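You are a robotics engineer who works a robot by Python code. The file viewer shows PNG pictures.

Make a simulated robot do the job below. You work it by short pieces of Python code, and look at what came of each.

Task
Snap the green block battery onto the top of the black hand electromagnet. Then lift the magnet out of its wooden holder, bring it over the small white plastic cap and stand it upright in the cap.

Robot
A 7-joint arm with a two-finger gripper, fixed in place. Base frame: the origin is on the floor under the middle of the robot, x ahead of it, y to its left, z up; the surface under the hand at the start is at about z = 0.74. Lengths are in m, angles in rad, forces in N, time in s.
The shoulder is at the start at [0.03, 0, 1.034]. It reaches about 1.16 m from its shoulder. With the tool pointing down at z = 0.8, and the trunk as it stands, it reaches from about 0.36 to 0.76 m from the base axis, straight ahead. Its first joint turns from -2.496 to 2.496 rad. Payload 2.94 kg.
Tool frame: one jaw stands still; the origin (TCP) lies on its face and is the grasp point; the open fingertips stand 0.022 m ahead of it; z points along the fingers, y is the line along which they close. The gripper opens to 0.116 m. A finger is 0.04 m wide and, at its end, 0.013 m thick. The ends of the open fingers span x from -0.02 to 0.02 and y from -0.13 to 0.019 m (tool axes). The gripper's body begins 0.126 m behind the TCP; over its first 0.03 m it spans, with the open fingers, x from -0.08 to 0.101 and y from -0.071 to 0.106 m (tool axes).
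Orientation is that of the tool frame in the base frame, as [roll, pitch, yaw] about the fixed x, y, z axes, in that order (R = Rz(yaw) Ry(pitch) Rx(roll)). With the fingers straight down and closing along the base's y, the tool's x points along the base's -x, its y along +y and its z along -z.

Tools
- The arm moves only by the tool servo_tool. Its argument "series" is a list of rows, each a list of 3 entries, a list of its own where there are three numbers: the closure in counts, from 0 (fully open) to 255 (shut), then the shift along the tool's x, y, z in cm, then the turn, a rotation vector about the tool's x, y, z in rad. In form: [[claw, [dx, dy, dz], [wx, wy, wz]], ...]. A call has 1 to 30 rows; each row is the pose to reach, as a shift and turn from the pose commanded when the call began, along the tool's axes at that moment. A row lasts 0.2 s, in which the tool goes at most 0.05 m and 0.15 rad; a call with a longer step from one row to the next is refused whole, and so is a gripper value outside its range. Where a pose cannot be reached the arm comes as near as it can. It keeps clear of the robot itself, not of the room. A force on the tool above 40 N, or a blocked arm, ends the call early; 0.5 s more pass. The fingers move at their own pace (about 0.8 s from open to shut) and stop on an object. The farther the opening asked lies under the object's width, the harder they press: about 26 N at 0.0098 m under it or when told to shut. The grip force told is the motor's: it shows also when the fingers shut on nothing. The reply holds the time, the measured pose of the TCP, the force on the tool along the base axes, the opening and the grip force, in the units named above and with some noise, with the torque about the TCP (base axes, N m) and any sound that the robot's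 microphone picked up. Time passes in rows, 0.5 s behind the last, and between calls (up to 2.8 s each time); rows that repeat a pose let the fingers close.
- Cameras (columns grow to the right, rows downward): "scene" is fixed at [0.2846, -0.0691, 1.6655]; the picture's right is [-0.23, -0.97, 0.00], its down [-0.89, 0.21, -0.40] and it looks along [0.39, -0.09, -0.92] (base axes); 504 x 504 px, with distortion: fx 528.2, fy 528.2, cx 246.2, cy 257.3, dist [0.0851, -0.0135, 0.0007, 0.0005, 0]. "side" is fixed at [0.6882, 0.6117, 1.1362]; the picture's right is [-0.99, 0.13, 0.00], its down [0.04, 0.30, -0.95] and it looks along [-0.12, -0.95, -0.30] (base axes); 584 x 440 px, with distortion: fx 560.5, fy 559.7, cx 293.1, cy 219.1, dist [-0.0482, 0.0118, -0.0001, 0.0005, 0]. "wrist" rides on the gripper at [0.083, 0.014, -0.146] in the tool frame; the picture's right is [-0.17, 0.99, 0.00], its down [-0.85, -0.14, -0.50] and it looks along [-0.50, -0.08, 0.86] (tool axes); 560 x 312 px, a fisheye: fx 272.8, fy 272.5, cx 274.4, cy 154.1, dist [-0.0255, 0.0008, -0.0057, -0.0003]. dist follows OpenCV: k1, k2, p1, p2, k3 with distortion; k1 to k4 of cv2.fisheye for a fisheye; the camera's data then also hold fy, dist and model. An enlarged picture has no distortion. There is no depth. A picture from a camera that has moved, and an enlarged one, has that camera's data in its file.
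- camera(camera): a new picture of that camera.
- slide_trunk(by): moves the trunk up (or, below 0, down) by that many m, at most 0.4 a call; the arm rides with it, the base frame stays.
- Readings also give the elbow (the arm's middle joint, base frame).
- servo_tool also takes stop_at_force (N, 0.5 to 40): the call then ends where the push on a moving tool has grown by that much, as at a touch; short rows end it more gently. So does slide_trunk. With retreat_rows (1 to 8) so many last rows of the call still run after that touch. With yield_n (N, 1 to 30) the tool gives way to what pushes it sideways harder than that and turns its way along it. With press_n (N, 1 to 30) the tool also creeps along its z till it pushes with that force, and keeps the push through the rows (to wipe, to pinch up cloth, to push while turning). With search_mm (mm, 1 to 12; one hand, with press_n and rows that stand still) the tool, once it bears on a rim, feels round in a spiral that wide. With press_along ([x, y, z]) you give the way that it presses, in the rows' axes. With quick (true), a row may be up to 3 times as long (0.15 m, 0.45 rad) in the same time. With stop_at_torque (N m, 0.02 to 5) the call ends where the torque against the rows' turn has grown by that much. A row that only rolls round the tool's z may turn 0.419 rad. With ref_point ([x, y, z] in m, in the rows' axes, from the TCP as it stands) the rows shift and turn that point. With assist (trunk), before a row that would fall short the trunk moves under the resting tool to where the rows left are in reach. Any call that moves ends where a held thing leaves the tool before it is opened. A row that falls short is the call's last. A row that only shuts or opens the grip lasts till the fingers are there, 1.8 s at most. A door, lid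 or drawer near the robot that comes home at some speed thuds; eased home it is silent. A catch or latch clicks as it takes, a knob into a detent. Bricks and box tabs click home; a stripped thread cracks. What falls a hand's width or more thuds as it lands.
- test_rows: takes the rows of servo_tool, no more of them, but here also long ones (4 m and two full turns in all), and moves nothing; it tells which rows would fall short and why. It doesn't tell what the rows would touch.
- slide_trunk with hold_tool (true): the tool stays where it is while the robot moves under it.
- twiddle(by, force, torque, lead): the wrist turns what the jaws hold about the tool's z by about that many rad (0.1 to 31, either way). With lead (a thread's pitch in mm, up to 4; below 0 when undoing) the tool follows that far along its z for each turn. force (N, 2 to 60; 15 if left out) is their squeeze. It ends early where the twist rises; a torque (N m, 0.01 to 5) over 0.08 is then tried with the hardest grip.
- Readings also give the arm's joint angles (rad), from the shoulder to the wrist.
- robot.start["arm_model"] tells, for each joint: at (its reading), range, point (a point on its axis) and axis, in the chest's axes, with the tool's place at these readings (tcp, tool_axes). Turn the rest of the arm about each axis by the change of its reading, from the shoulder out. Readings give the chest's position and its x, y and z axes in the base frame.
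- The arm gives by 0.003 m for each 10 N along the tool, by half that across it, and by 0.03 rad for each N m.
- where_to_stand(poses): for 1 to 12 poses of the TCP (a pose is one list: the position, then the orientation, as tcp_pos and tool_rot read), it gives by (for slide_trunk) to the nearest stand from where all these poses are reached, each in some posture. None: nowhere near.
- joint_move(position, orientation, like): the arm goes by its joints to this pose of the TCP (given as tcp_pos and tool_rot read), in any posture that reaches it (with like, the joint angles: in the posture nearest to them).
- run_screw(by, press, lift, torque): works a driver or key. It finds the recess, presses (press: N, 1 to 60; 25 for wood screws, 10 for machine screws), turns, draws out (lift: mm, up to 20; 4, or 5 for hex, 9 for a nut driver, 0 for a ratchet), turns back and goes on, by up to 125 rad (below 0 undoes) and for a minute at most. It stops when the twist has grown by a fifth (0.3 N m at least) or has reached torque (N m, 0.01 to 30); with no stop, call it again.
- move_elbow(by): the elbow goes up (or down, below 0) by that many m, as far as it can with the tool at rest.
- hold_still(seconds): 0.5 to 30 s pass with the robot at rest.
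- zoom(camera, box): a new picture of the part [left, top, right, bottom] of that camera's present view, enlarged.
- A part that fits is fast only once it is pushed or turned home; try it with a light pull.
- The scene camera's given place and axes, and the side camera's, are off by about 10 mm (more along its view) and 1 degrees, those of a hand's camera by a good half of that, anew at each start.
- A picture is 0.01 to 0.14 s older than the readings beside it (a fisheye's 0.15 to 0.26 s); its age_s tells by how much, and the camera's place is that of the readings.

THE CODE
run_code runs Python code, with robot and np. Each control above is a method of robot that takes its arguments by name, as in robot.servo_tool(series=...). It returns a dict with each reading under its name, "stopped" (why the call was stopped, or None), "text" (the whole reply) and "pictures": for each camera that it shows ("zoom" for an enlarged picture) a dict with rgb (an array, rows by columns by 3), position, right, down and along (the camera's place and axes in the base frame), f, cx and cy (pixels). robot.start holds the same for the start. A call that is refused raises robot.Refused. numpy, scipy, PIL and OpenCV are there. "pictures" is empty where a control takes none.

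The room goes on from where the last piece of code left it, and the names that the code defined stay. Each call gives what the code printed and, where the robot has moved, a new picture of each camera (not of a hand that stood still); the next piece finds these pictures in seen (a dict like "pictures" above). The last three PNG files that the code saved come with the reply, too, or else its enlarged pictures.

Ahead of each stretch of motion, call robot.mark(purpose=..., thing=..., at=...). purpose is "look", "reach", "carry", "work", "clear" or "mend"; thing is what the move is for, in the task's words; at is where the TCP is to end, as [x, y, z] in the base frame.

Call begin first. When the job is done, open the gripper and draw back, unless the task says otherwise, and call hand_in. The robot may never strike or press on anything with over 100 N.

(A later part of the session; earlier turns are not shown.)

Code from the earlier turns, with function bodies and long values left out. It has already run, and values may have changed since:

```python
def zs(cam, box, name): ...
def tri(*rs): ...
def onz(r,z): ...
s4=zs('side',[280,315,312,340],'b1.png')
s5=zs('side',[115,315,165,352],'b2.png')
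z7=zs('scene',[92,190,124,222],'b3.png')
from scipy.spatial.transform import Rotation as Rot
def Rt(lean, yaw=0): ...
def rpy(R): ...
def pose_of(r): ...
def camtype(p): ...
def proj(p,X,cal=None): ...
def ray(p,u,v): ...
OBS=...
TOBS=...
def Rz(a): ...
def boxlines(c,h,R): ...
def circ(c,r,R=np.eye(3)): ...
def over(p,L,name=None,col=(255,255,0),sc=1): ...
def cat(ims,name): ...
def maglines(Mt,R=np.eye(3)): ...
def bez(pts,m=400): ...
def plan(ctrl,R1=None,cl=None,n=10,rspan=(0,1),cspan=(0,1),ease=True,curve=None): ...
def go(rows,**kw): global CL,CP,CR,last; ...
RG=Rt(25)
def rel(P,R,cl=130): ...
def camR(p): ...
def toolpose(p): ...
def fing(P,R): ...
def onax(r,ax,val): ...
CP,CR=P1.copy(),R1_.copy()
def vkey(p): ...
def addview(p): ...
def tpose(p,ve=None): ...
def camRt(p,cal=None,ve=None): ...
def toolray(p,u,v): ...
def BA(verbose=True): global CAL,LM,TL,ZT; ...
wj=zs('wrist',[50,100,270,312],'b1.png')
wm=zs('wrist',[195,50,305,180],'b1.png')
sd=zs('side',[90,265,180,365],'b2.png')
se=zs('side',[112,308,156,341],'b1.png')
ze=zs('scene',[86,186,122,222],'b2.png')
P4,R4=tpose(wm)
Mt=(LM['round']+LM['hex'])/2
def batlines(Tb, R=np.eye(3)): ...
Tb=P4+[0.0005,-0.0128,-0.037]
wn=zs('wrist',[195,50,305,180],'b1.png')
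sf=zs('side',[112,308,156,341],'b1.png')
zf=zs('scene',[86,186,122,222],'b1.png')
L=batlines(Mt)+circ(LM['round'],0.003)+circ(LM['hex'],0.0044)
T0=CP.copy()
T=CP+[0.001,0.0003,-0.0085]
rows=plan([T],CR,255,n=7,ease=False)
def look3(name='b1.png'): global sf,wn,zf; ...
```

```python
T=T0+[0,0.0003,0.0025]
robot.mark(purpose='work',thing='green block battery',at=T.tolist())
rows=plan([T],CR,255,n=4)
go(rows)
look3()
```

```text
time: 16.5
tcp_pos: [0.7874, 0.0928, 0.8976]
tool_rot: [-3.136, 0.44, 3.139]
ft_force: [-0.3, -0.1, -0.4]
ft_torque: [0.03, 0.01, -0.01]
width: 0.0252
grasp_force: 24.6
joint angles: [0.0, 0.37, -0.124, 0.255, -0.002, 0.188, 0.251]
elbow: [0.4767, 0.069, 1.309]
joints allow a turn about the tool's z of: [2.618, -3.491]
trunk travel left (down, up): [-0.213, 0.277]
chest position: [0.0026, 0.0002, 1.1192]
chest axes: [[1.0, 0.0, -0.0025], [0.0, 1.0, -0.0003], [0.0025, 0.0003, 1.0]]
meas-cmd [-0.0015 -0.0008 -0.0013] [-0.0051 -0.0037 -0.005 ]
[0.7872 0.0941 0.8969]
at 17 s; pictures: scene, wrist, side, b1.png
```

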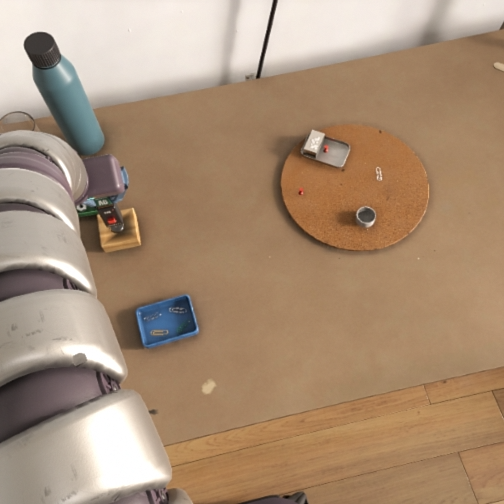

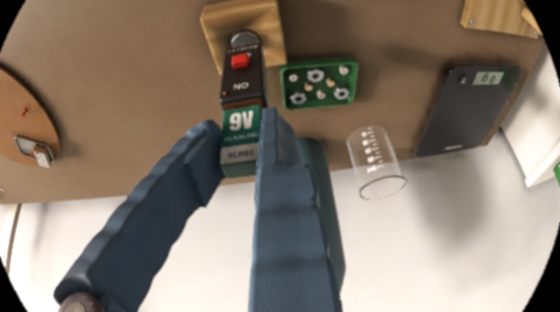

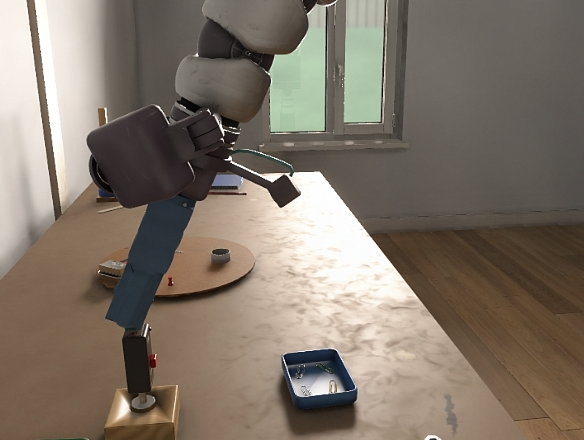

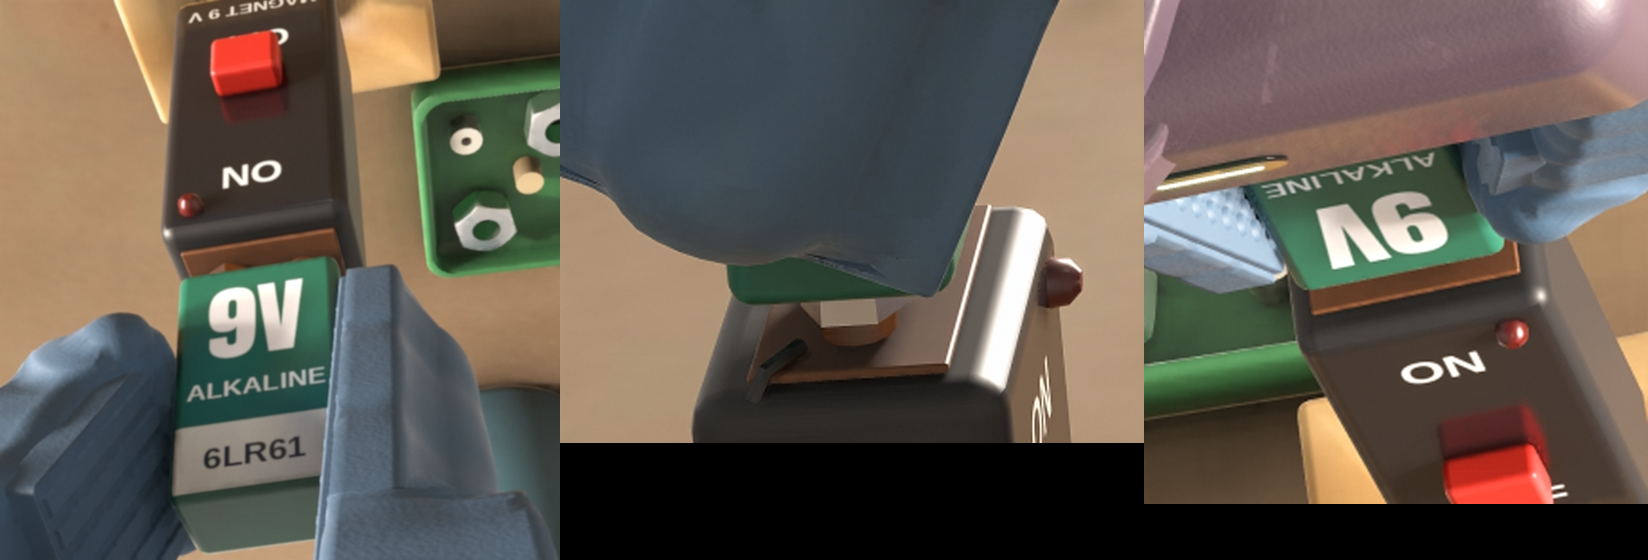

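```python
for uv in [(513,538),(525,380),(537,220)]:
    print([onax(toolray(wj,*uv),0,x) for x in (0.02,-0.02)])
Tn=CP+[0.0003,-0.0002,-0.0024]
robot.mark(purpose='clear',thing='green block battery',at=Tn.tolist())
rows=plan([Tn],CR,255,n=2)
rows+=[[160,rows[-1][1],rows[-1][2]]]
go(rows)
GM=CP+[0.0,0.0048,-0.051]
robot.mark(purpose='reach',thing='black hand electromagnet',at=GM.tolist())
rows=plan([CP+[0,0.011,0.001],GM+[0,0.002,0.035],GM],CR,135,n=7,cspan=(0,0.25))
print([ (CR@np.array(r[1])*10).round(1) for r in rows])
go(rows)
wo=zs('wrist',[170,50,330,260],'b1.png')
sg=zs('side',[80,270,220,430],'b2.png')
zg=zs('scene',[70,170,150,250],'b3.png')
```

```text
[array([ 0.02  ,  0.0022, -0.1251]), array([-0.02  , -0.0085, -0.1141])]
[array([ 0.02  ,  0.002 , -0.1081]), array([-0.02  , -0.0087, -0.0855])]
[array([ 0.02  ,  0.0017, -0.0738]), array([-0.02  , -0.0093, -0.0279])]
time: 17.4
tcp_pos: [0.7868, 0.0912, 0.8963]
tool_rot: [-3.136, 0.438, 3.139]
ft_force: [-0.4, 0.7, -0.4]
ft_torque: [-0.01, -0.01, -0.01]
width: 0.0428
grasp_force: 0.0
joint angles: [0.0, 0.372, -0.124, 0.255, -0.003, 0.19, 0.253]
elbow: [0.4765, 0.0697, 1.3056]
joints allow a turn about the tool's z of: [2.618, -3.491]
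trunk travel left (down, up): [-0.213, 0.277]
chest position: [0.0025, 0.0002, 1.1192]
chest axes: [[1.0, 0.0, -0.0024], [0.0, 1.0, -0.0004], [0.0024, 0.0004, 1.0]]
meas-cmd [-0.0024 -0.0022 -0.0002] [-0.0051 -0.0017 -0.005 ]
[array([-0. ,  2.7, -0.2]), array([ 0. ,  6.8, -6.2]), array([ -0. ,   7.2, -17.2]), array([  0. ,   6.3, -29.5]), array([ -0. ,   5.5, -40.6]), array([  0. ,   5. , -48.3]), array([  0. ,   4.8, -51. ])]
time: 19.2
tcp_pos: [0.7884, 0.0964, 0.8445]
tool_rot: [-3.137, 0.434, -3.141]
ft_force: [-0.3, -0.5, -0.8]
ft_torque: [-0.01, 0.01, -0.01]
width: 0.0548
grasp_force: 0.0
joint angles: [0.014, 0.405, -0.14, 0.246, -0.049, 0.168, 0.307]
elbow: [0.4895, 0.0719, 1.2689]
joints allow a turn about the tool's z of: [3.142, -3.491]
trunk travel left (down, up): [-0.213, 0.277]
chest position: [0.0025, 0.0002, 1.1192]
chest axes: [[1.0, 0.0, -0.0024], [0.0, 1.0, -0.0004], [0.0024, 0.0004, 1.0]]
meas-cmd [-0.0008 -0.0018 -0.001 ] [-0.0042  0.0023 -0.0013]
b1.png (560, 560, 3) {'position': array([0.6524, 0.1124, 0.9415]), 'right': array([0.1543, 0.986 , 0.0631]), 'down': array([ 0.5601, -0.1399,  0.8165]), 'along': array([ 0.8139, -0.0907, -0.5739]), 'f': 648.0, 'cx': 348.0, 'cy': 277.1, 'age_s': 0.197}
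b2.png (443, 584, 3) {'position': array([0.6882, 0.6117, 1.1362]), 'right': array([-0.9919,  0.1272,  0.    ]), 'down': array([ 0.0381,  0.2967, -0.9542]), 'along': array([-0.1214, -0.9464, -0.2992]), 'f': 1521.8, 'cx': 684.7, 'cy': -138.8, 'age_s': 0.106}
b3.png (504, 504, 3) {'position': array([ 0.2846, -0.0691,  1.6655]), 'right': array([-0.2287, -0.9735,  0.    ]), 'down': array([-0.8932,  0.2098, -0.3978]), 'along': array([ 0.3872, -0.091 , -0.9175]), 'f': 3340.2, 'cx': 1107.1, 'cy': 549.8, 'age_s': 0.105}
at 19 s; pictures: scene, wrist, side, b1.png, b2.png, b3.png
```

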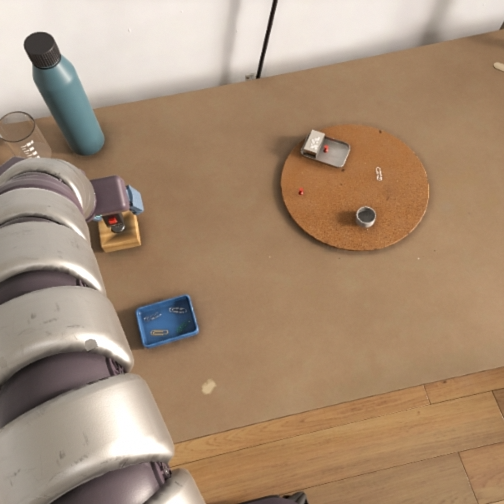

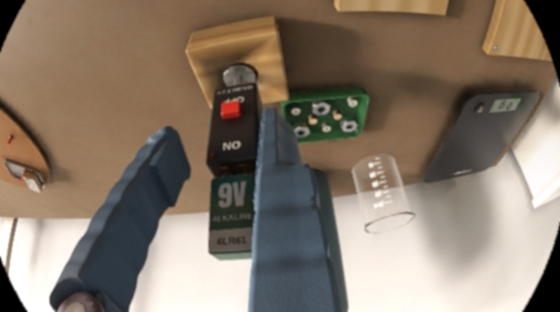

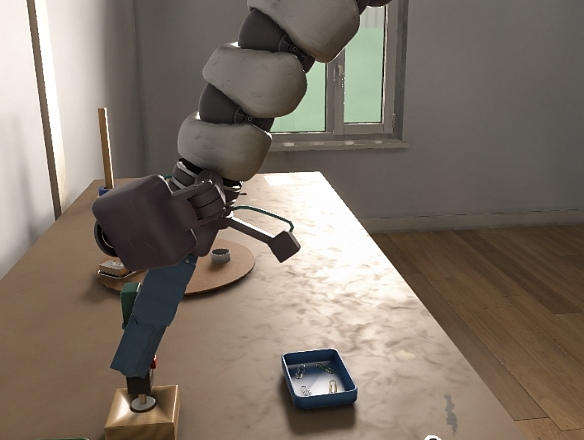

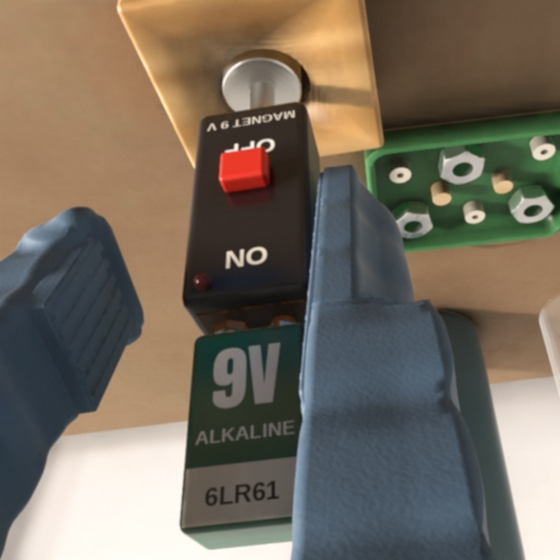

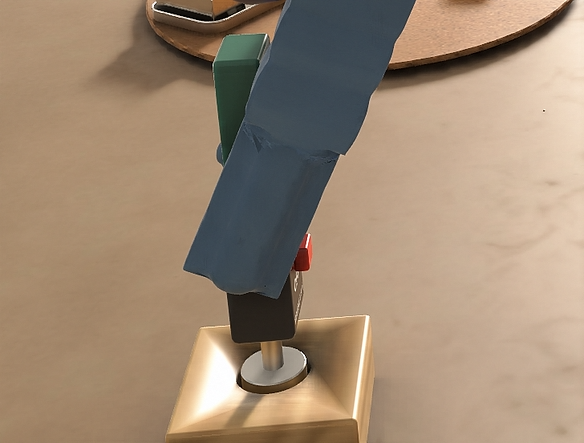

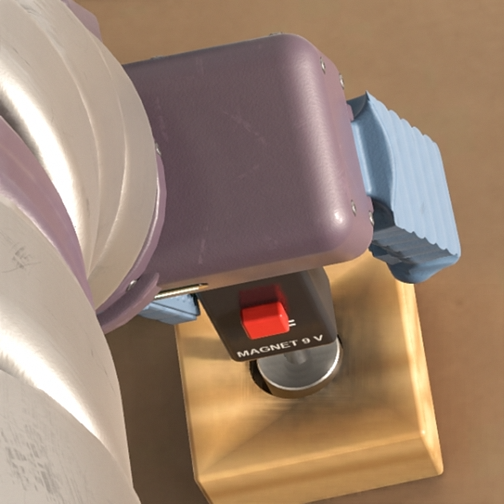

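```python
OBS['led2']=[(wo,202,282)];OBS.pop('led2')
P5,R5=tpose(wo);print(P5,Rot.from_matrix(R5@RG.T).as_rotvec())
print('led',onax(ray(wo,202,282),0,LM['led'][0]),LM['led'])
print('pole top',tri(ray(sg,273,365),ray(zg,300,355)),onz(ray(wo,262,88),0.771))
def maglines(Mt,R=np.eye(3)):
    L=boxlines(Mt+R@[0,0,-0.003-0.031],np.array([0.011,0.015,0.031]),R)
    L+=circ(Mt+R@[0,0,-0.089],0.0125,R)+circ(Mt+R@[0,0,-0.109],0.0125,R)
    L+=boxlines(Mt+R@[0,0,0.002+0.0215],np.array([0.0085,0.013,0.0215]),R)
    return L
M2=Mt+[0,-0.0012,0]
L=maglines(M2)
cat([over(wo,L+fing(P5,R5)),over(sg,L+fing(P5,R5)),over(zg,L)],'a1.png')
print(M2-P5)
```

```text
[0.7892 0.0972 0.8442] [-0.0071  0.0012 -0.0036]
led [0.7779 0.0688 0.8503] [0.7779 0.0695 0.8516]
pole top (array([0.7906, 0.0778, 0.7695]), [np.float64(0.00048447537822666976), np.float64(0.000484475378226678)]) [0.7875 0.0797 0.771 ]
[ 0.0015 -0.0188  0.015 ]
at 19 s; pictures: a1.png
```

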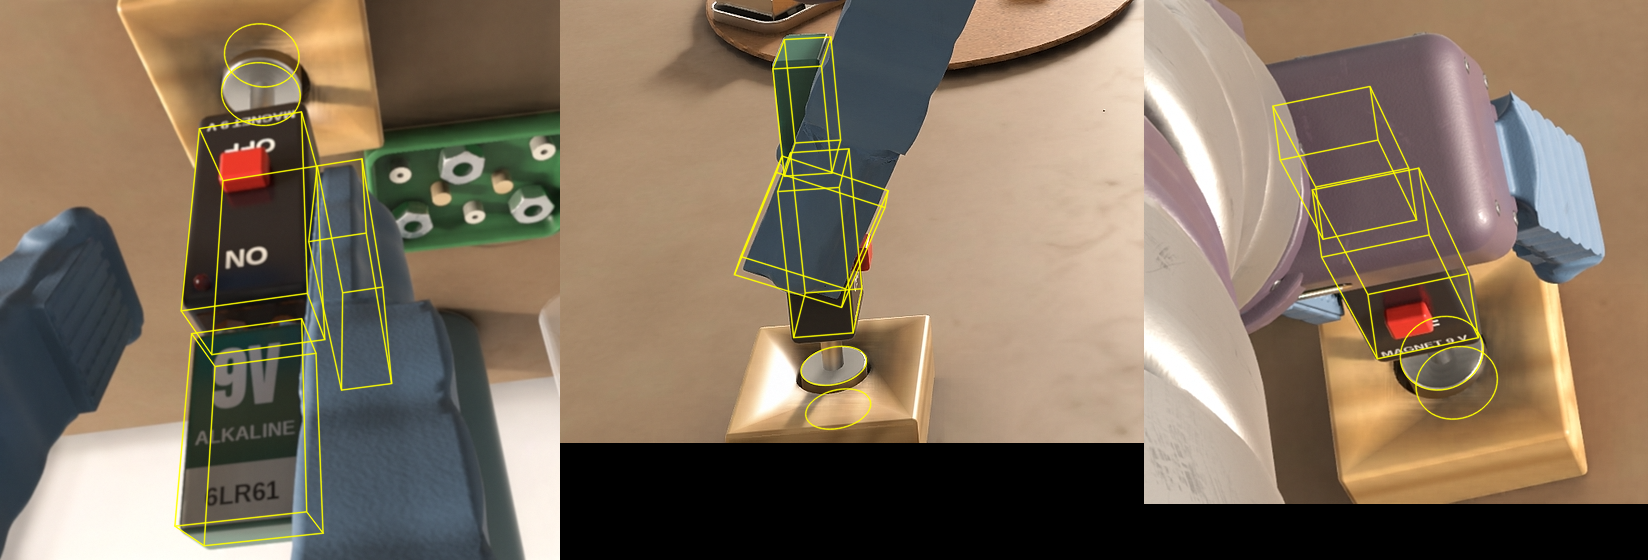

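```python
G=CP+[0.0005,-0.0028,0]
robot.mark(purpose='reach',thing='black hand electromagnet',at=G.tolist())
rows=plan([G],CR,176,n=3)
rows+=[[c,rows[-1][1],rows[-1][2]] for c in (191,255)]
go(rows)
wp=zs('wrist',[170,50,330,260],'b1.png')
sh=zs('side',[80,270,220,430],'b1.png')
zh=zs('scene',[70,170,150,250],'b1.png')
P6,R6=tpose(wp);print(P6,CP)
L=maglines(M2)
cat([over(wp,L),over(sh,L),over(zh,L)],'b1.png')
```

```text
time: 21.4
tcp_pos: [0.7889, 0.0926, 0.8443]
tool_rot: [-3.139, 0.438, 3.14]
ft_force: [-0.6, 0.8, 0.8]
mean force: [0.08, -0.23, -0.17]
ft_torque: [0.05, -0.05, -0.06]
width: 0.0312
grasp_force: 24.8
joint angles: [0.016, 0.405, -0.136, 0.25, -0.042, 0.164, 0.297]
elbow: [0.4899, 0.0639, 1.2706]
joints allow a turn about the tool's z of: [3.142, -3.491]
trunk travel left (down, up): [-0.213, 0.277]
chest position: [0.0026, 0.0002, 1.1192]
chest axes: [[1.0, 0.0, -0.0025], [0.0, 1.0, -0.0004], [0.0025, 0.0004, 1.0]]
meas-cmd [-0.0008 -0.0028 -0.0012] [-0.0024 -0.0017 -0.0027]
b1.png (560, 560, 3) {'position': array([0.6519, 0.1083, 0.9414]), 'right': array([0.1531, 0.986 , 0.0661]), 'down': array([ 0.5567, -0.1413,  0.8185]), 'along': array([ 0.8165, -0.0885, -0.5706]), 'f': 648.0, 'cx': 348.0, 'cy': 277.1, 'age_s': 0.221}
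b1.png (443, 584, 3) {'position': array([0.6882, 0.6117, 1.1362]), 'right': array([-0.9919,  0.1272,  0.    ]), 'down': array([ 0.0381,  0.2967, -0.9542]), 'along': array([-0.1214, -0.9464, -0.2992]), 'f': 1521.8, 'cx': 684.7, 'cy': -138.8, 'age_s': 0.097}
b1.png (504, 504, 3) {'position': array([ 0.2846, -0.0691,  1.6655]), 'right': array([-0.2287, -0.9735,  0.    ]), 'down': array([-0.8932,  0.2098, -0.3978]), 'along': array([ 0.3872, -0.091 , -0.9175]), 'f': 3340.2, 'cx': 1107.1, 'cy': 549.8, 'age_s': 0.096}
[0.7891 0.0935 0.8446] [0.7897 0.0954 0.8455]
at 21 s; pictures: scene, wrist, side, b1.png
```

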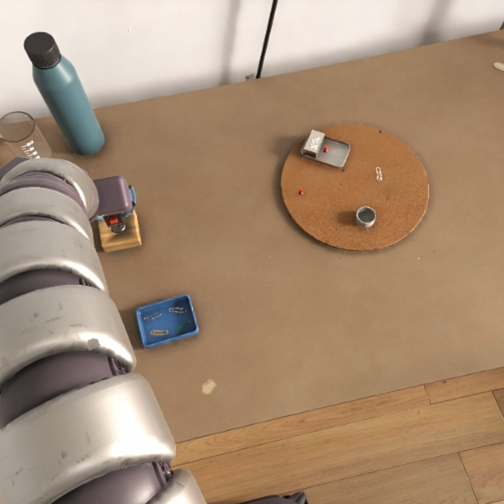

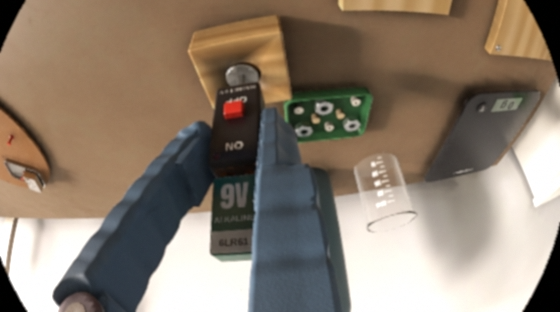

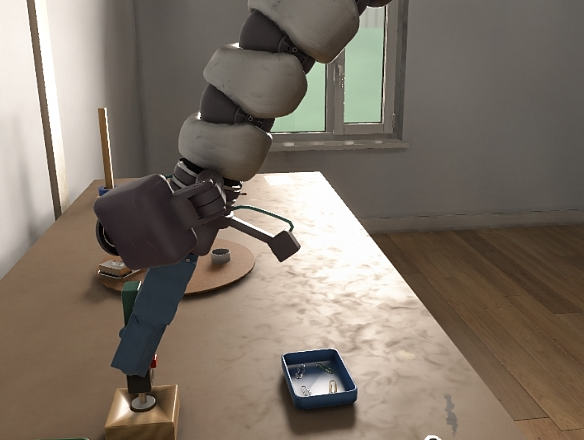

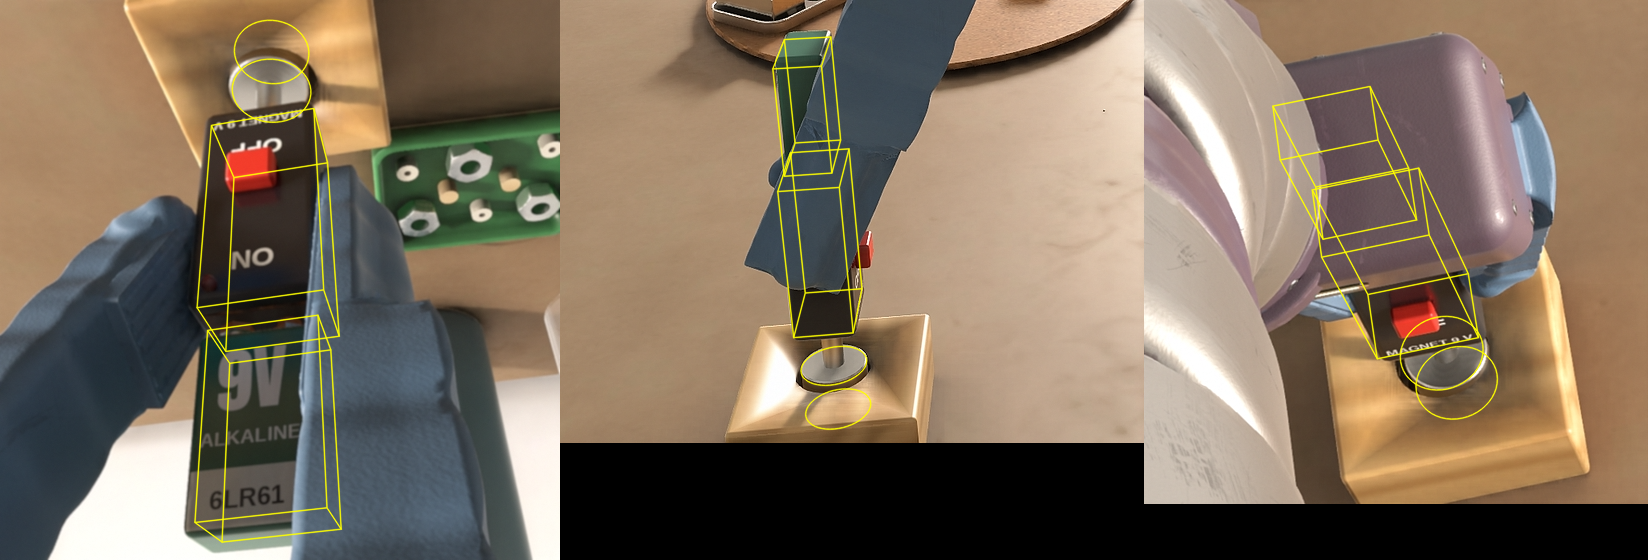

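```python
HC=np.array([0.7044,-0.3726,0.885])
A=CP+[0,0.0008,0.036]
c1=bez([CP,CP+[0,0.0008,0.004],A],60)
c2=bez([A,A+[0,0,0.05],A+[-0.015,-0.08,0.045],HC+[0.015,0.08,0.04],HC+[0,0,0.04],HC],600)
curve=np.vstack([c1,c2[1:]])
rows=plan(None,CR,255,n=24,curve=curve)
print(np.array([CR@np.array(r[1])*10 for r in rows]).round(1))
t=robot.test_rows(series=rows)['text'];print(t)
assert 'every row' in t
robot.mark(purpose='carry',thing='black hand electromagnet',at=[0.7044,-0.3726,0.846])
go(rows)
wq=zs('wrist',[190,0,300,130],'b1.png')
si=zs('side',[165,150,275,280],'b2.png')
zi=zs('scene',[330,170,410,250],'b3.png')
P7,R7=tpose(wq);print(P7,Rot.from_matrix(R7@R6.T).as_rotvec())
```

```text
[[   0.     0.3    2.3]
 [   0.     0.6    9.2]
 [  -0.     0.7   20.6]
 [  -0.     0.8   36.3]
 [  -1.3   -6.2   54.1]
 [  -5.   -26.3   64.9]
 [  -9.7  -51.9   70.7]
 [ -14.9  -80.7   74.1]
 [ -20.6 -111.9   76.3]
 [ -26.6 -145.    77.6]
 [ -32.8 -179.2   78.3]
 [ -39.1 -214.    78.5]
 [ -45.4 -248.8   78.2]
 [ -51.6 -283.    77.6]
 [ -57.6 -316.1   76.6]
 [ -63.3 -347.3   75.1]
 [ -68.5 -376.3   73.1]
 [ -73.3 -402.4   70.6]
 [ -77.4 -425.1   67.2]
 [ -80.9 -444.    62.6]
 [ -83.5 -458.1   56.4]
 [ -84.9 -465.9   48.4]
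 [ -85.3 -467.9   41.8]
 [ -85.3 -468.    39.5]]
every row is in reach
time: 27.2
tcp_pos: [0.7017, -0.3731, 0.8853]
tool_rot: [-3.139, 0.438, 3.138]
ft_force: [-1.6, -0.4, -2.2]
ft_torque: [0.02, 0.02, -0.05]
width: 0.0308
grasp_force: 25.2
joint angles: [0.211, 0.414, 0.298, 0.175, 0.169, 0.279, -0.902]
elbow: [0.4129, -0.2524, 1.2736]
joints allow a turn about the tool's z of: [3.84, -2.094]
trunk travel left (down, up): [-0.213, 0.277]
chest position: [0.0009, -0.0016, 1.1182]
chest axes: [[1.0, 0.0, -0.0022], [0.0, 1.0, 0.0014], [0.0022, -0.0014, 1.0]]
meas-cmd [-0.0027 -0.0005  0.0003] [-0.0024 -0.0017 -0.0047]
b1.png (560, 560, 3) {'position': array([ 0.5651, -0.3587,  0.9819]), 'right': array([0.1549, 0.9857, 0.0663]), 'down': array([ 0.557 , -0.1426,  0.8182]), 'along': array([ 0.816 , -0.0898, -0.5712]), 'f': 965.0, 'cx': 405.1, 'cy': 645.6, 'age_s': 0.199}
b2.png (443, 584, 3) {'position': array([0.6882, 0.6117, 1.1362]), 'right': array([-0.9919,  0.1272,  0.    ]), 'down': array([ 0.0381,  0.2967, -0.9542]), 'along': array([-0.1214, -0.9464, -0.2992]), 'f': 1899.9, 'cx': 540.5, 'cy': 235.3, 'age_s': 0.108}
b3.png (504, 504, 3) {'position': array([ 0.2846, -0.0691,  1.6655]), 'right': array([-0.2287, -0.9735,  0.    ]), 'down': array([-0.8932,  0.2098, -0.3978]), 'along': array([ 0.3872, -0.091 , -0.9175]), 'f': 3340.2, 'cx': -525.6, 'cy': 549.8, 'age_s': 0.073}
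[ 0.7022 -0.3737  0.8851] [ 0.0003  0.0006 -0.0018]
at 27 s; pictures: scene, wrist, side, b1.png, b2.png, b3.png
```

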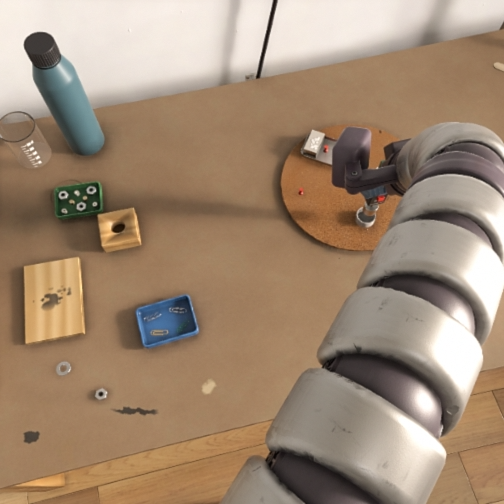

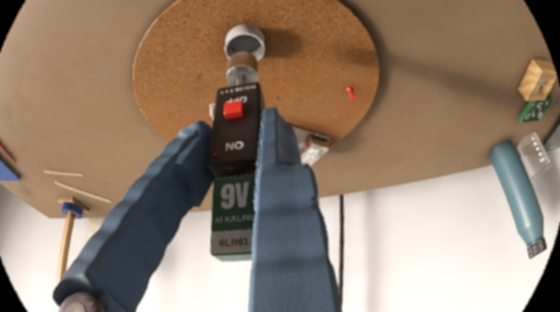

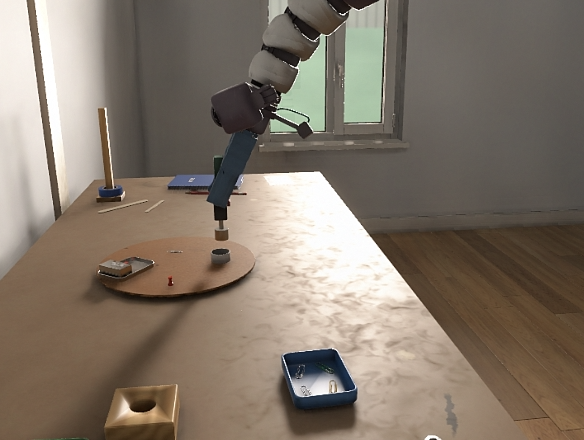

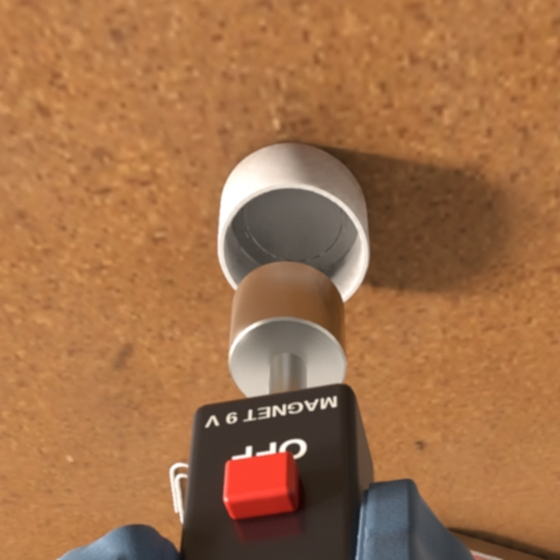

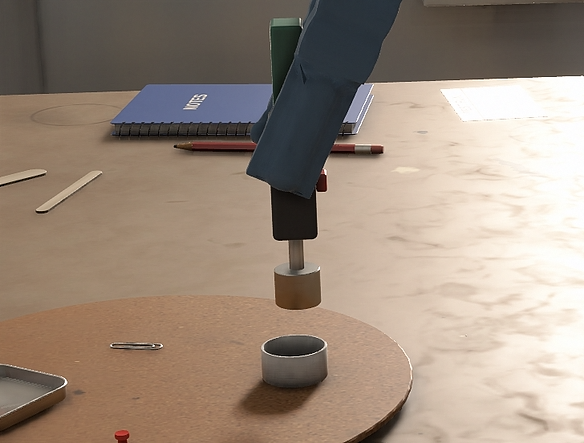

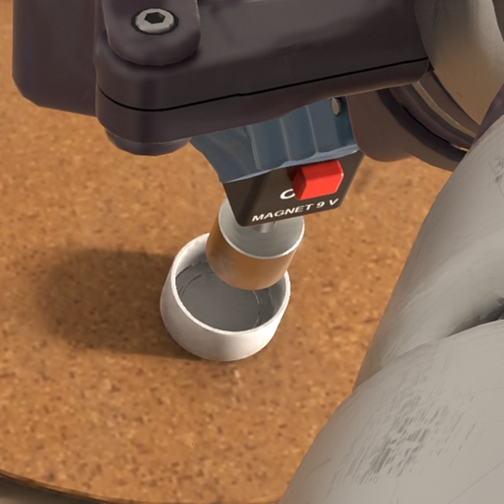

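```python
sj=zs('side',[190,210,250,270],'b1.png')
pt,e=tri(ray(wq,288,361),ray(si,297,269.5),ray(zi,261,221));print('pole top',pt,e)
ct,e=tri(ray(wq,293.5,252),ray(si,294,346),ray(zi,230,283));print('cap top',ct,e,LM['captop'])
print(ct-pt)
M3=pt+[0,0,0.089]
def maglines(Mt,R=np.eye(3)):
    L=boxlines(Mt+R@[0,0,-0.003-0.033],np.array([0.011,0.016,0.033]),R)
    L+=circ(Mt+R@[0,0,-0.089],0.0125,R)+circ(Mt+R@[0,0,-0.109],0.0125,R)
    L+=boxlines(Mt+R@[0,0,0.003+0.0215],np.array([0.0085,0.013,0.0215]),R)
    return L
L=maglines(M3)+circ(ct,0.018)
wr=zs('wrist',[170,20,330,270],'b1.png')
cat([over(wr,L),over(sj,L),over(zi,L)],'b1.png')
cat([over(si,L,sc=2)[:,400:800],over(wq,L)],'b2.png')
```

```text
b1.png (443, 584, 3) {'position': array([0.6882, 0.6117, 1.1362]), 'right': array([-0.9919,  0.1272,  0.    ]), 'down': array([ 0.0381,  0.2967, -0.9542]), 'along': array([-0.1214, -0.9464, -0.2992]), 'f': 4123.9, 'cx': 830.7, 'cy': 66.9, 'age_s': 0.108}
pole top [ 0.7016 -0.3892  0.8102] [np.float64(0.0002511938702577327), np.float64(0.00010266700712127441), np.float64(0.00028805011566985676)]
cap top [ 0.705  -0.3893  0.7657] [np.float64(0.0008428452016051232), np.float64(0.00021224080528054666), np.float64(0.0009182445090326428)] [ 0.7052 -0.3905  0.7659]
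[ 0.0034 -0.0002 -0.0445]
b1.png (560, 560, 3) {'position': array([ 0.5651, -0.3587,  0.9819]), 'right': array([0.1549, 0.9857, 0.0663]), 'down': array([ 0.557 , -0.1426,  0.8182]), 'along': array([ 0.816 , -0.0898, -0.5712]), 'f': 528.6, 'cx': 338.0, 'cy': 303.9, 'age_s': 0.199}
at 27 s; pictures: b1.png, b2.png
```

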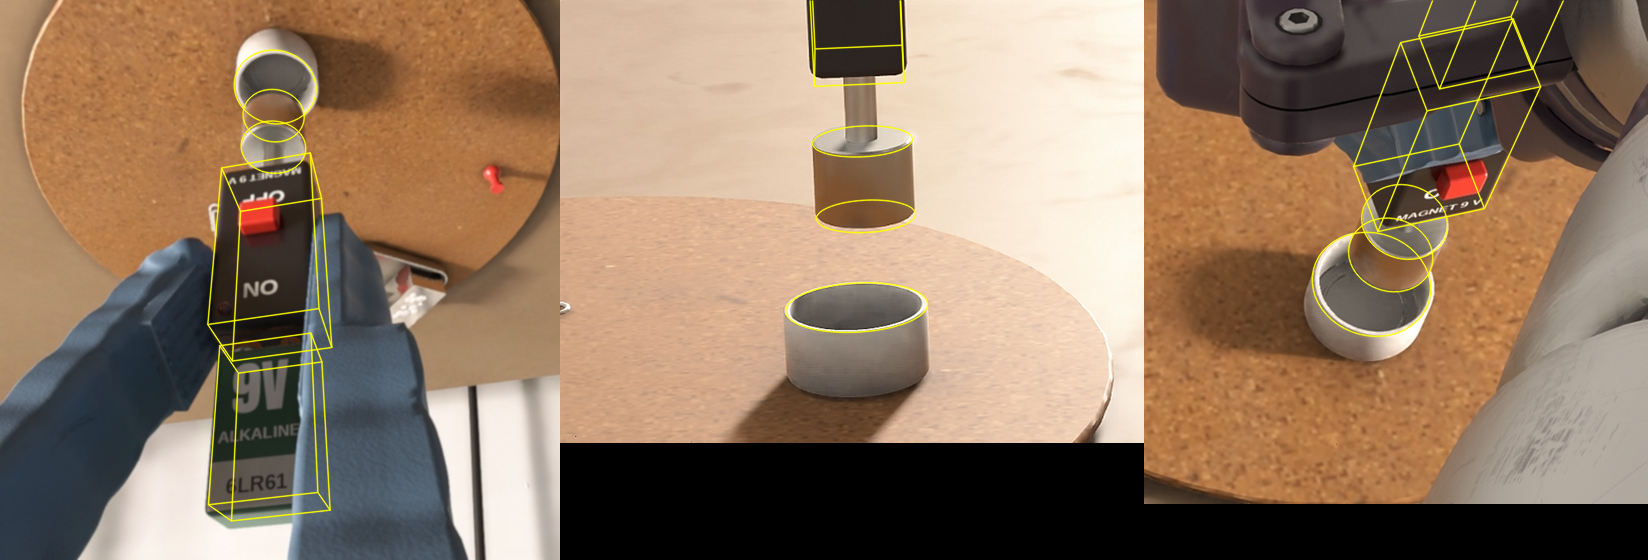

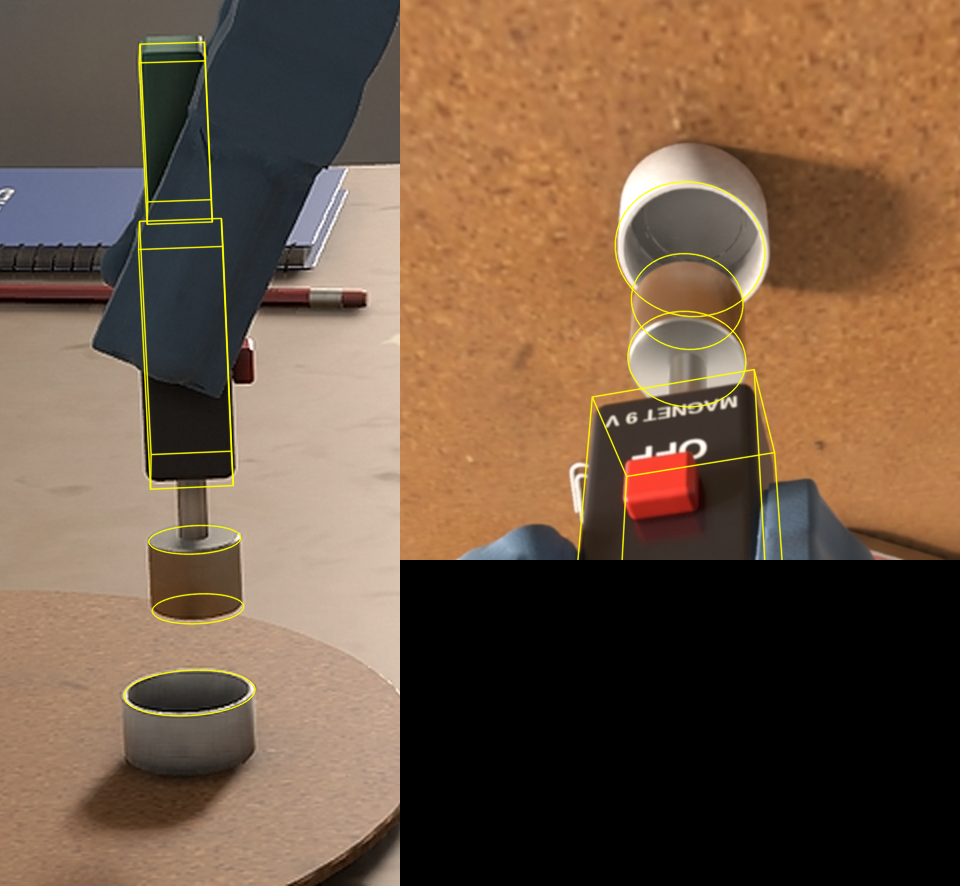

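```python
T=CP+[0.0033,-0.0002,-0.043]
robot.mark(purpose='carry',thing='black hand electromagnet',at=T.tolist())
rows=plan([T+[0,0,0.037],T+[0,0,0.03],T],CR,255,n=10)
CPs,CRs=CP.copy(),CR.copy()
go(rows,stop_at_force=4)
def lookc():
    global wq,sj,zi
    wq=robot.zoom(camera='wrist',box=[195,20,295,130])['pictures']['zoom']
    sj=robot.zoom(camera='side',box=[190,215,250,275])['pictures']['zoom']
    zi=robot.zoom(camera='scene',box=[335,185,399,249])['pictures']['zoom']
    cat([wq['rgb'],sj['rgb'],zi['rgb']],'b1.png');print(toolpose(wq)[0])
lookc()
```

```text
time: 29.9
tcp_pos: [0.7059, -0.3753, 0.8448]
tool_rot: [-3.139, 0.438, 3.14]
ft_force: [0.4, 0.3, -1.3]
ft_torque: [0.02, 0.01, 0.01]
width: 0.0308
grasp_force: 25.0
joint angles: [0.211, 0.445, 0.293, 0.166, 0.25, 0.269, -0.949]
elbow: [0.4241, -0.2536, 1.24]
joints allow a turn about the tool's z of: [3.84, -2.094]
trunk travel left (down, up): [-0.213, 0.277]
chest position: [0.0009, -0.0016, 1.1182]
chest axes: [[1.0, 0.0, -0.0022], [0.0, 1.0, 0.0015], [0.0022, -0.0015, 1.0]]
meas-cmd [-0.0018 -0.0025  0.0028] [-0.0024 -0.0017 -0.0027]
[ 0.7053 -0.3738  0.8435]
at 30 s; pictures: scene, wrist, side, b1.png
```

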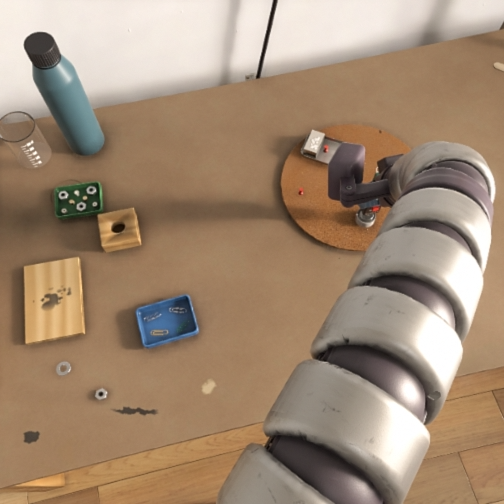

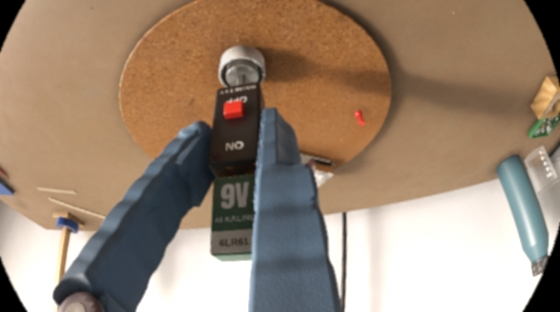

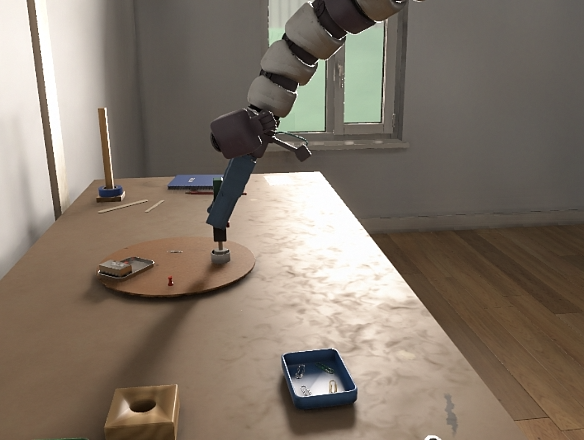

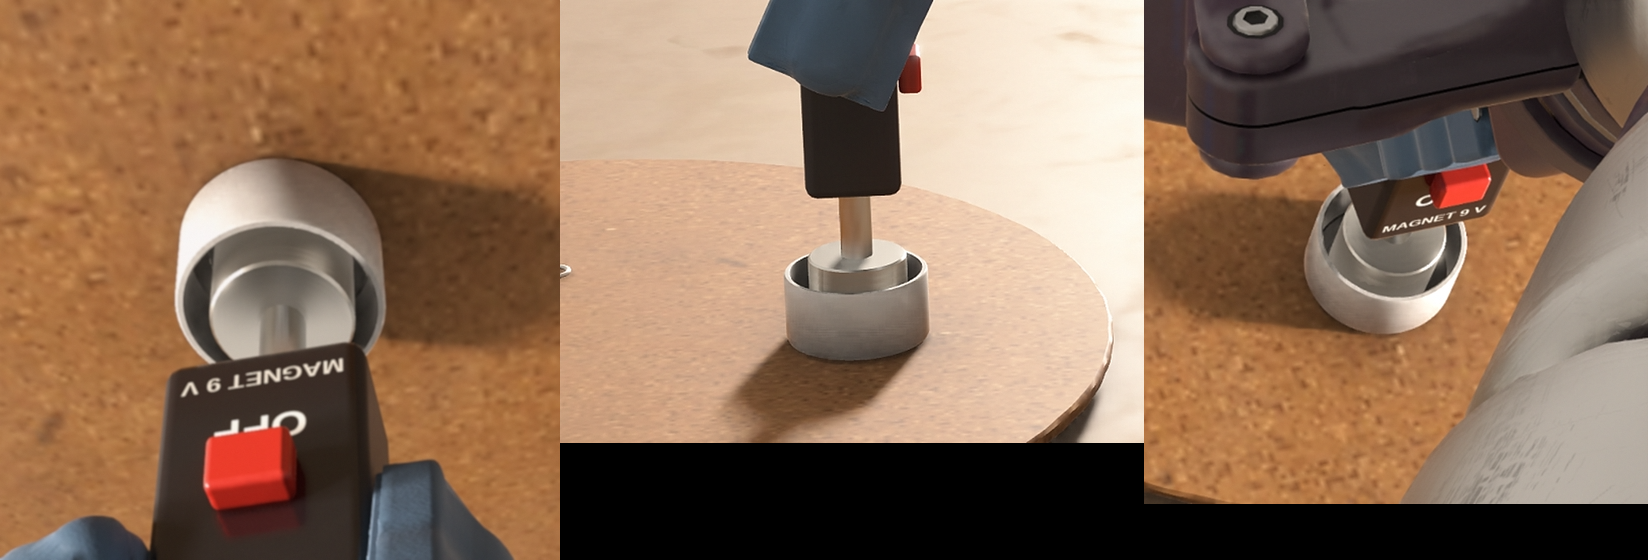

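```python
T=CP+[0,0,-0.0018]
rows=plan([T],CR,255,n=3,ease=False)
go(rows,stop_at_force=3)
lookc()
```

```text
time: 30.9
tcp_pos: [0.7062, -0.3748, 0.8448]
tool_rot: [-3.139, 0.438, 3.14]
ft_force: [0.8, 0.4, -0.5]
ft_torque: [-0.06, -0.05, -0.02]
width: 0.0308
grasp_force: 24.6
joint angles: [0.211, 0.445, 0.293, 0.166, 0.25, 0.269, -0.948]
elbow: [0.4241, -0.2536, 1.24]
joints allow a turn about the tool's z of: [3.84, -2.094]
trunk travel left (down, up): [-0.213, 0.277]
chest position: [0.0008, -0.0016, 1.1182]
chest axes: [[1.0, 0.0, -0.0021], [0.0, 1.0, 0.0014], [0.0021, -0.0014, 1.0]]
stopped in row 3: the force on the tool changed by as much as was asked; the commanded pose now lies on the row's line, as far along as the tool got
meas-cmd [-0.0015 -0.002   0.0046] [-0.0024 -0.0017 -0.0027]
[ 0.7047 -0.3734  0.8434]
at 31 s; pictures: scene, wrist, side, b1.png
```

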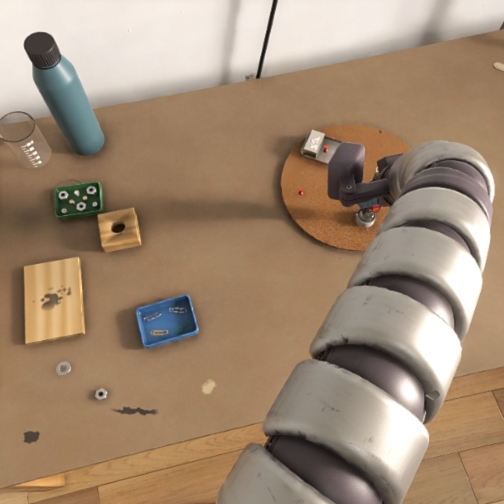

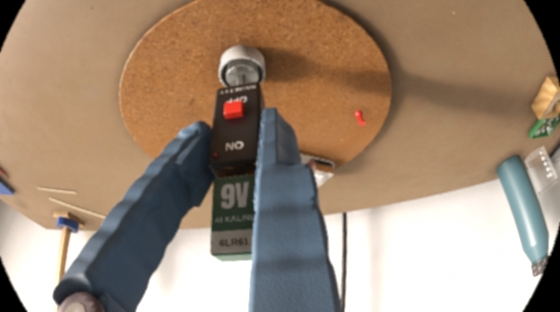

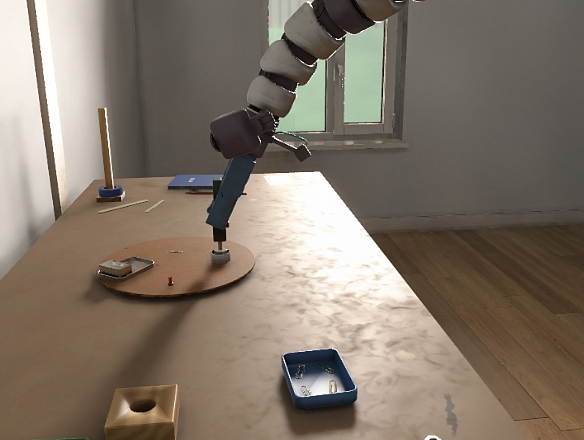

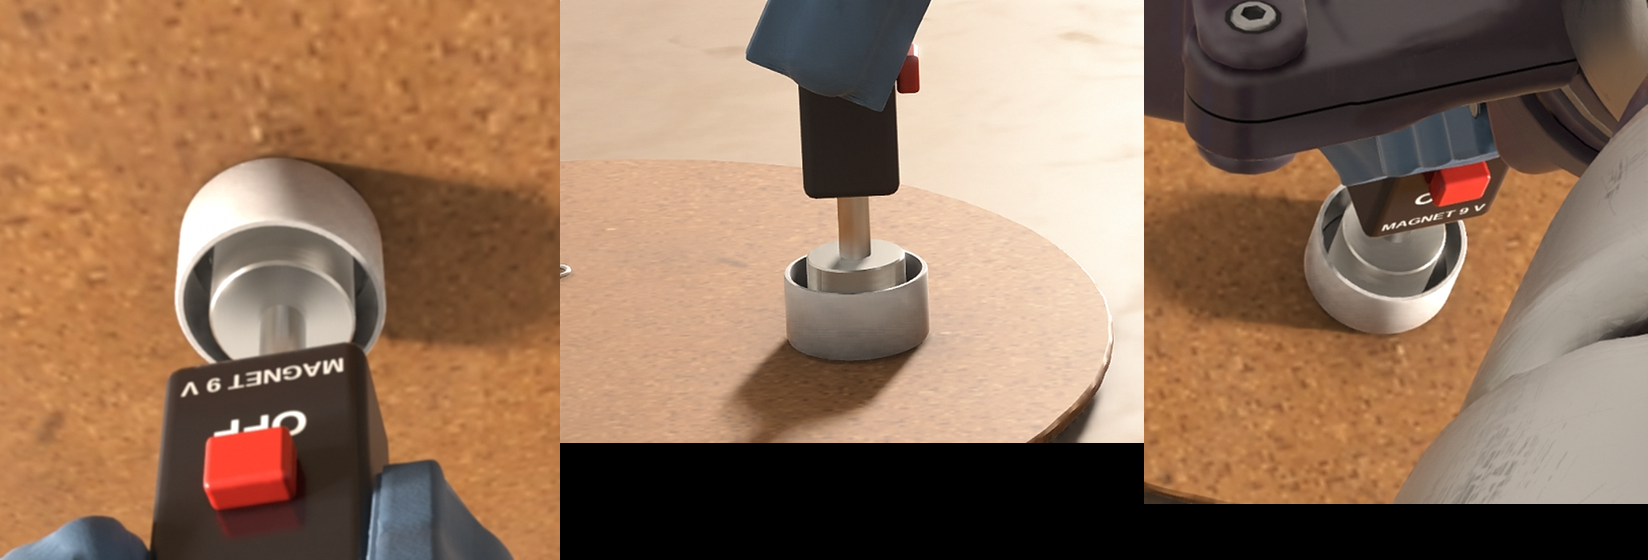

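```python
CR=CRs.copy();CP=toolpose(wq)[0]
E=CP+[0,0.014,0]-0.14*RG[:,2]+[-0.025,0,0]
robot.mark(purpose='clear',thing='black hand electromagnet',at=E.tolist())
z3_=[0,0,0]
rows=[[194,z3_,z3_],[176,z3_,z3_]]
CL=176
A=CP+[0,0.008,0]
curve=np.vstack([bez([CP,A],20),bez([A,A+[0,0.006,0],A+[0,0.006,0]-0.02*RG[:,2]+[-0.005,0,0],E])[1:]])
rows+=plan(None,CR,0,n=12,curve=curve,cspan=(0,0.6))
print([(r[0],(CR@np.array(r[1])*10).round(1)) for r in rows])
t=robot.test_rows(series=rows)['text'];print(t);assert 'every row' in t
go(rows)
sk=zs('side',[165,165,275,275],'b1.png')
zk=zs('scene',[340,165,420,245],'b2.png')
wz=zs('wrist',[200,20,300,150],'b3.png')
```

```text
[(194, array([0., 0., 0.])), (176, array([0., 0., 0.])), (152, array([-0. ,  2.8,  0. ])), (127, array([-0.9, 10.2,  1.3])), (103, array([-8.1, 12.5, 11.6])), (78, array([-17.5,  13.4,  25.5])), (54, array([-28.3,  13.7,  41.7])), (29, array([-39.9,  13.9,  59.2])), (5, array([-51.4,  14. ,  76.7])), (0, array([-62.1,  14. ,  93. ])), (0, array([-71.2,  14. , 107. ])), (0, array([-78.3,  14. , 117.8])), (0, array([-82.7,  14. , 124.6])), (0, array([-84.2,  14. , 126.9]))]
every row is in reach
time: 34.4
tcp_pos: [0.6206, -0.3599, 0.9706]
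tool_rot: [-3.139, 0.435, 3.14]
ft_force: [-1.2, -0.7, 0.9]
ft_torque: [0.0, 0.01, 0.01]
width: 0.1159
grasp_force: 0.0
joint angles: [0.363, 0.279, 0.276, 0.309, -0.065, 0.229, -0.803]
elbow: [0.3327, -0.2637, 1.3793]
joints allow a turn about the tool's z of: [4.014, -2.094]
trunk travel left (down, up): [-0.213, 0.277]
chest position: [0.0017, -0.0007, 1.1169]
chest axes: [[1.0, 0.0, -0.0016], [0.0, 1.0, 0.0014], [0.0016, -0.0014, 1.0]]
meas-cmd [ 0.0001 -0.0005  0.0003] [-0.0023  0.0013 -0.0027]
b1.png (443, 584, 3) {'position': array([0.6882, 0.6117, 1.1362]), 'right': array([-0.9919,  0.1272,  0.    ]), 'down': array([ 0.0381,  0.2967, -0.9542]), 'along': array([-0.1214, -0.9464, -0.2992]), 'f': 2245.8, 'cx': 585.7, 'cy': 217.9, 'age_s': 0.092}
b2.png (504, 504, 3) {'position': array([ 0.2846, -0.0691,  1.6655]), 'right': array([-0.2287, -0.9735,  0.    ]), 'down': array([-0.8932,  0.2098, -0.3978]), 'along': array([ 0.3872, -0.091 , -0.9175]), 'f': 3343.6, 'cx': -588.6, 'cy': 581.5, 'age_s': 0.091}
b3.png (560, 560, 3) {'position': array([ 0.4835, -0.3441,  1.0663]), 'right': array([0.1533, 0.986 , 0.0659]), 'down': array([ 0.5598, -0.1415,  0.8164]), 'along': array([ 0.8144, -0.0882, -0.5736]), 'f': 1032.1, 'cx': 385.9, 'cy': 575.2, 'age_s': 0.216}
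at 34 s; pictures: scene, wrist, side, b1.png, b2.png, b3.png
```

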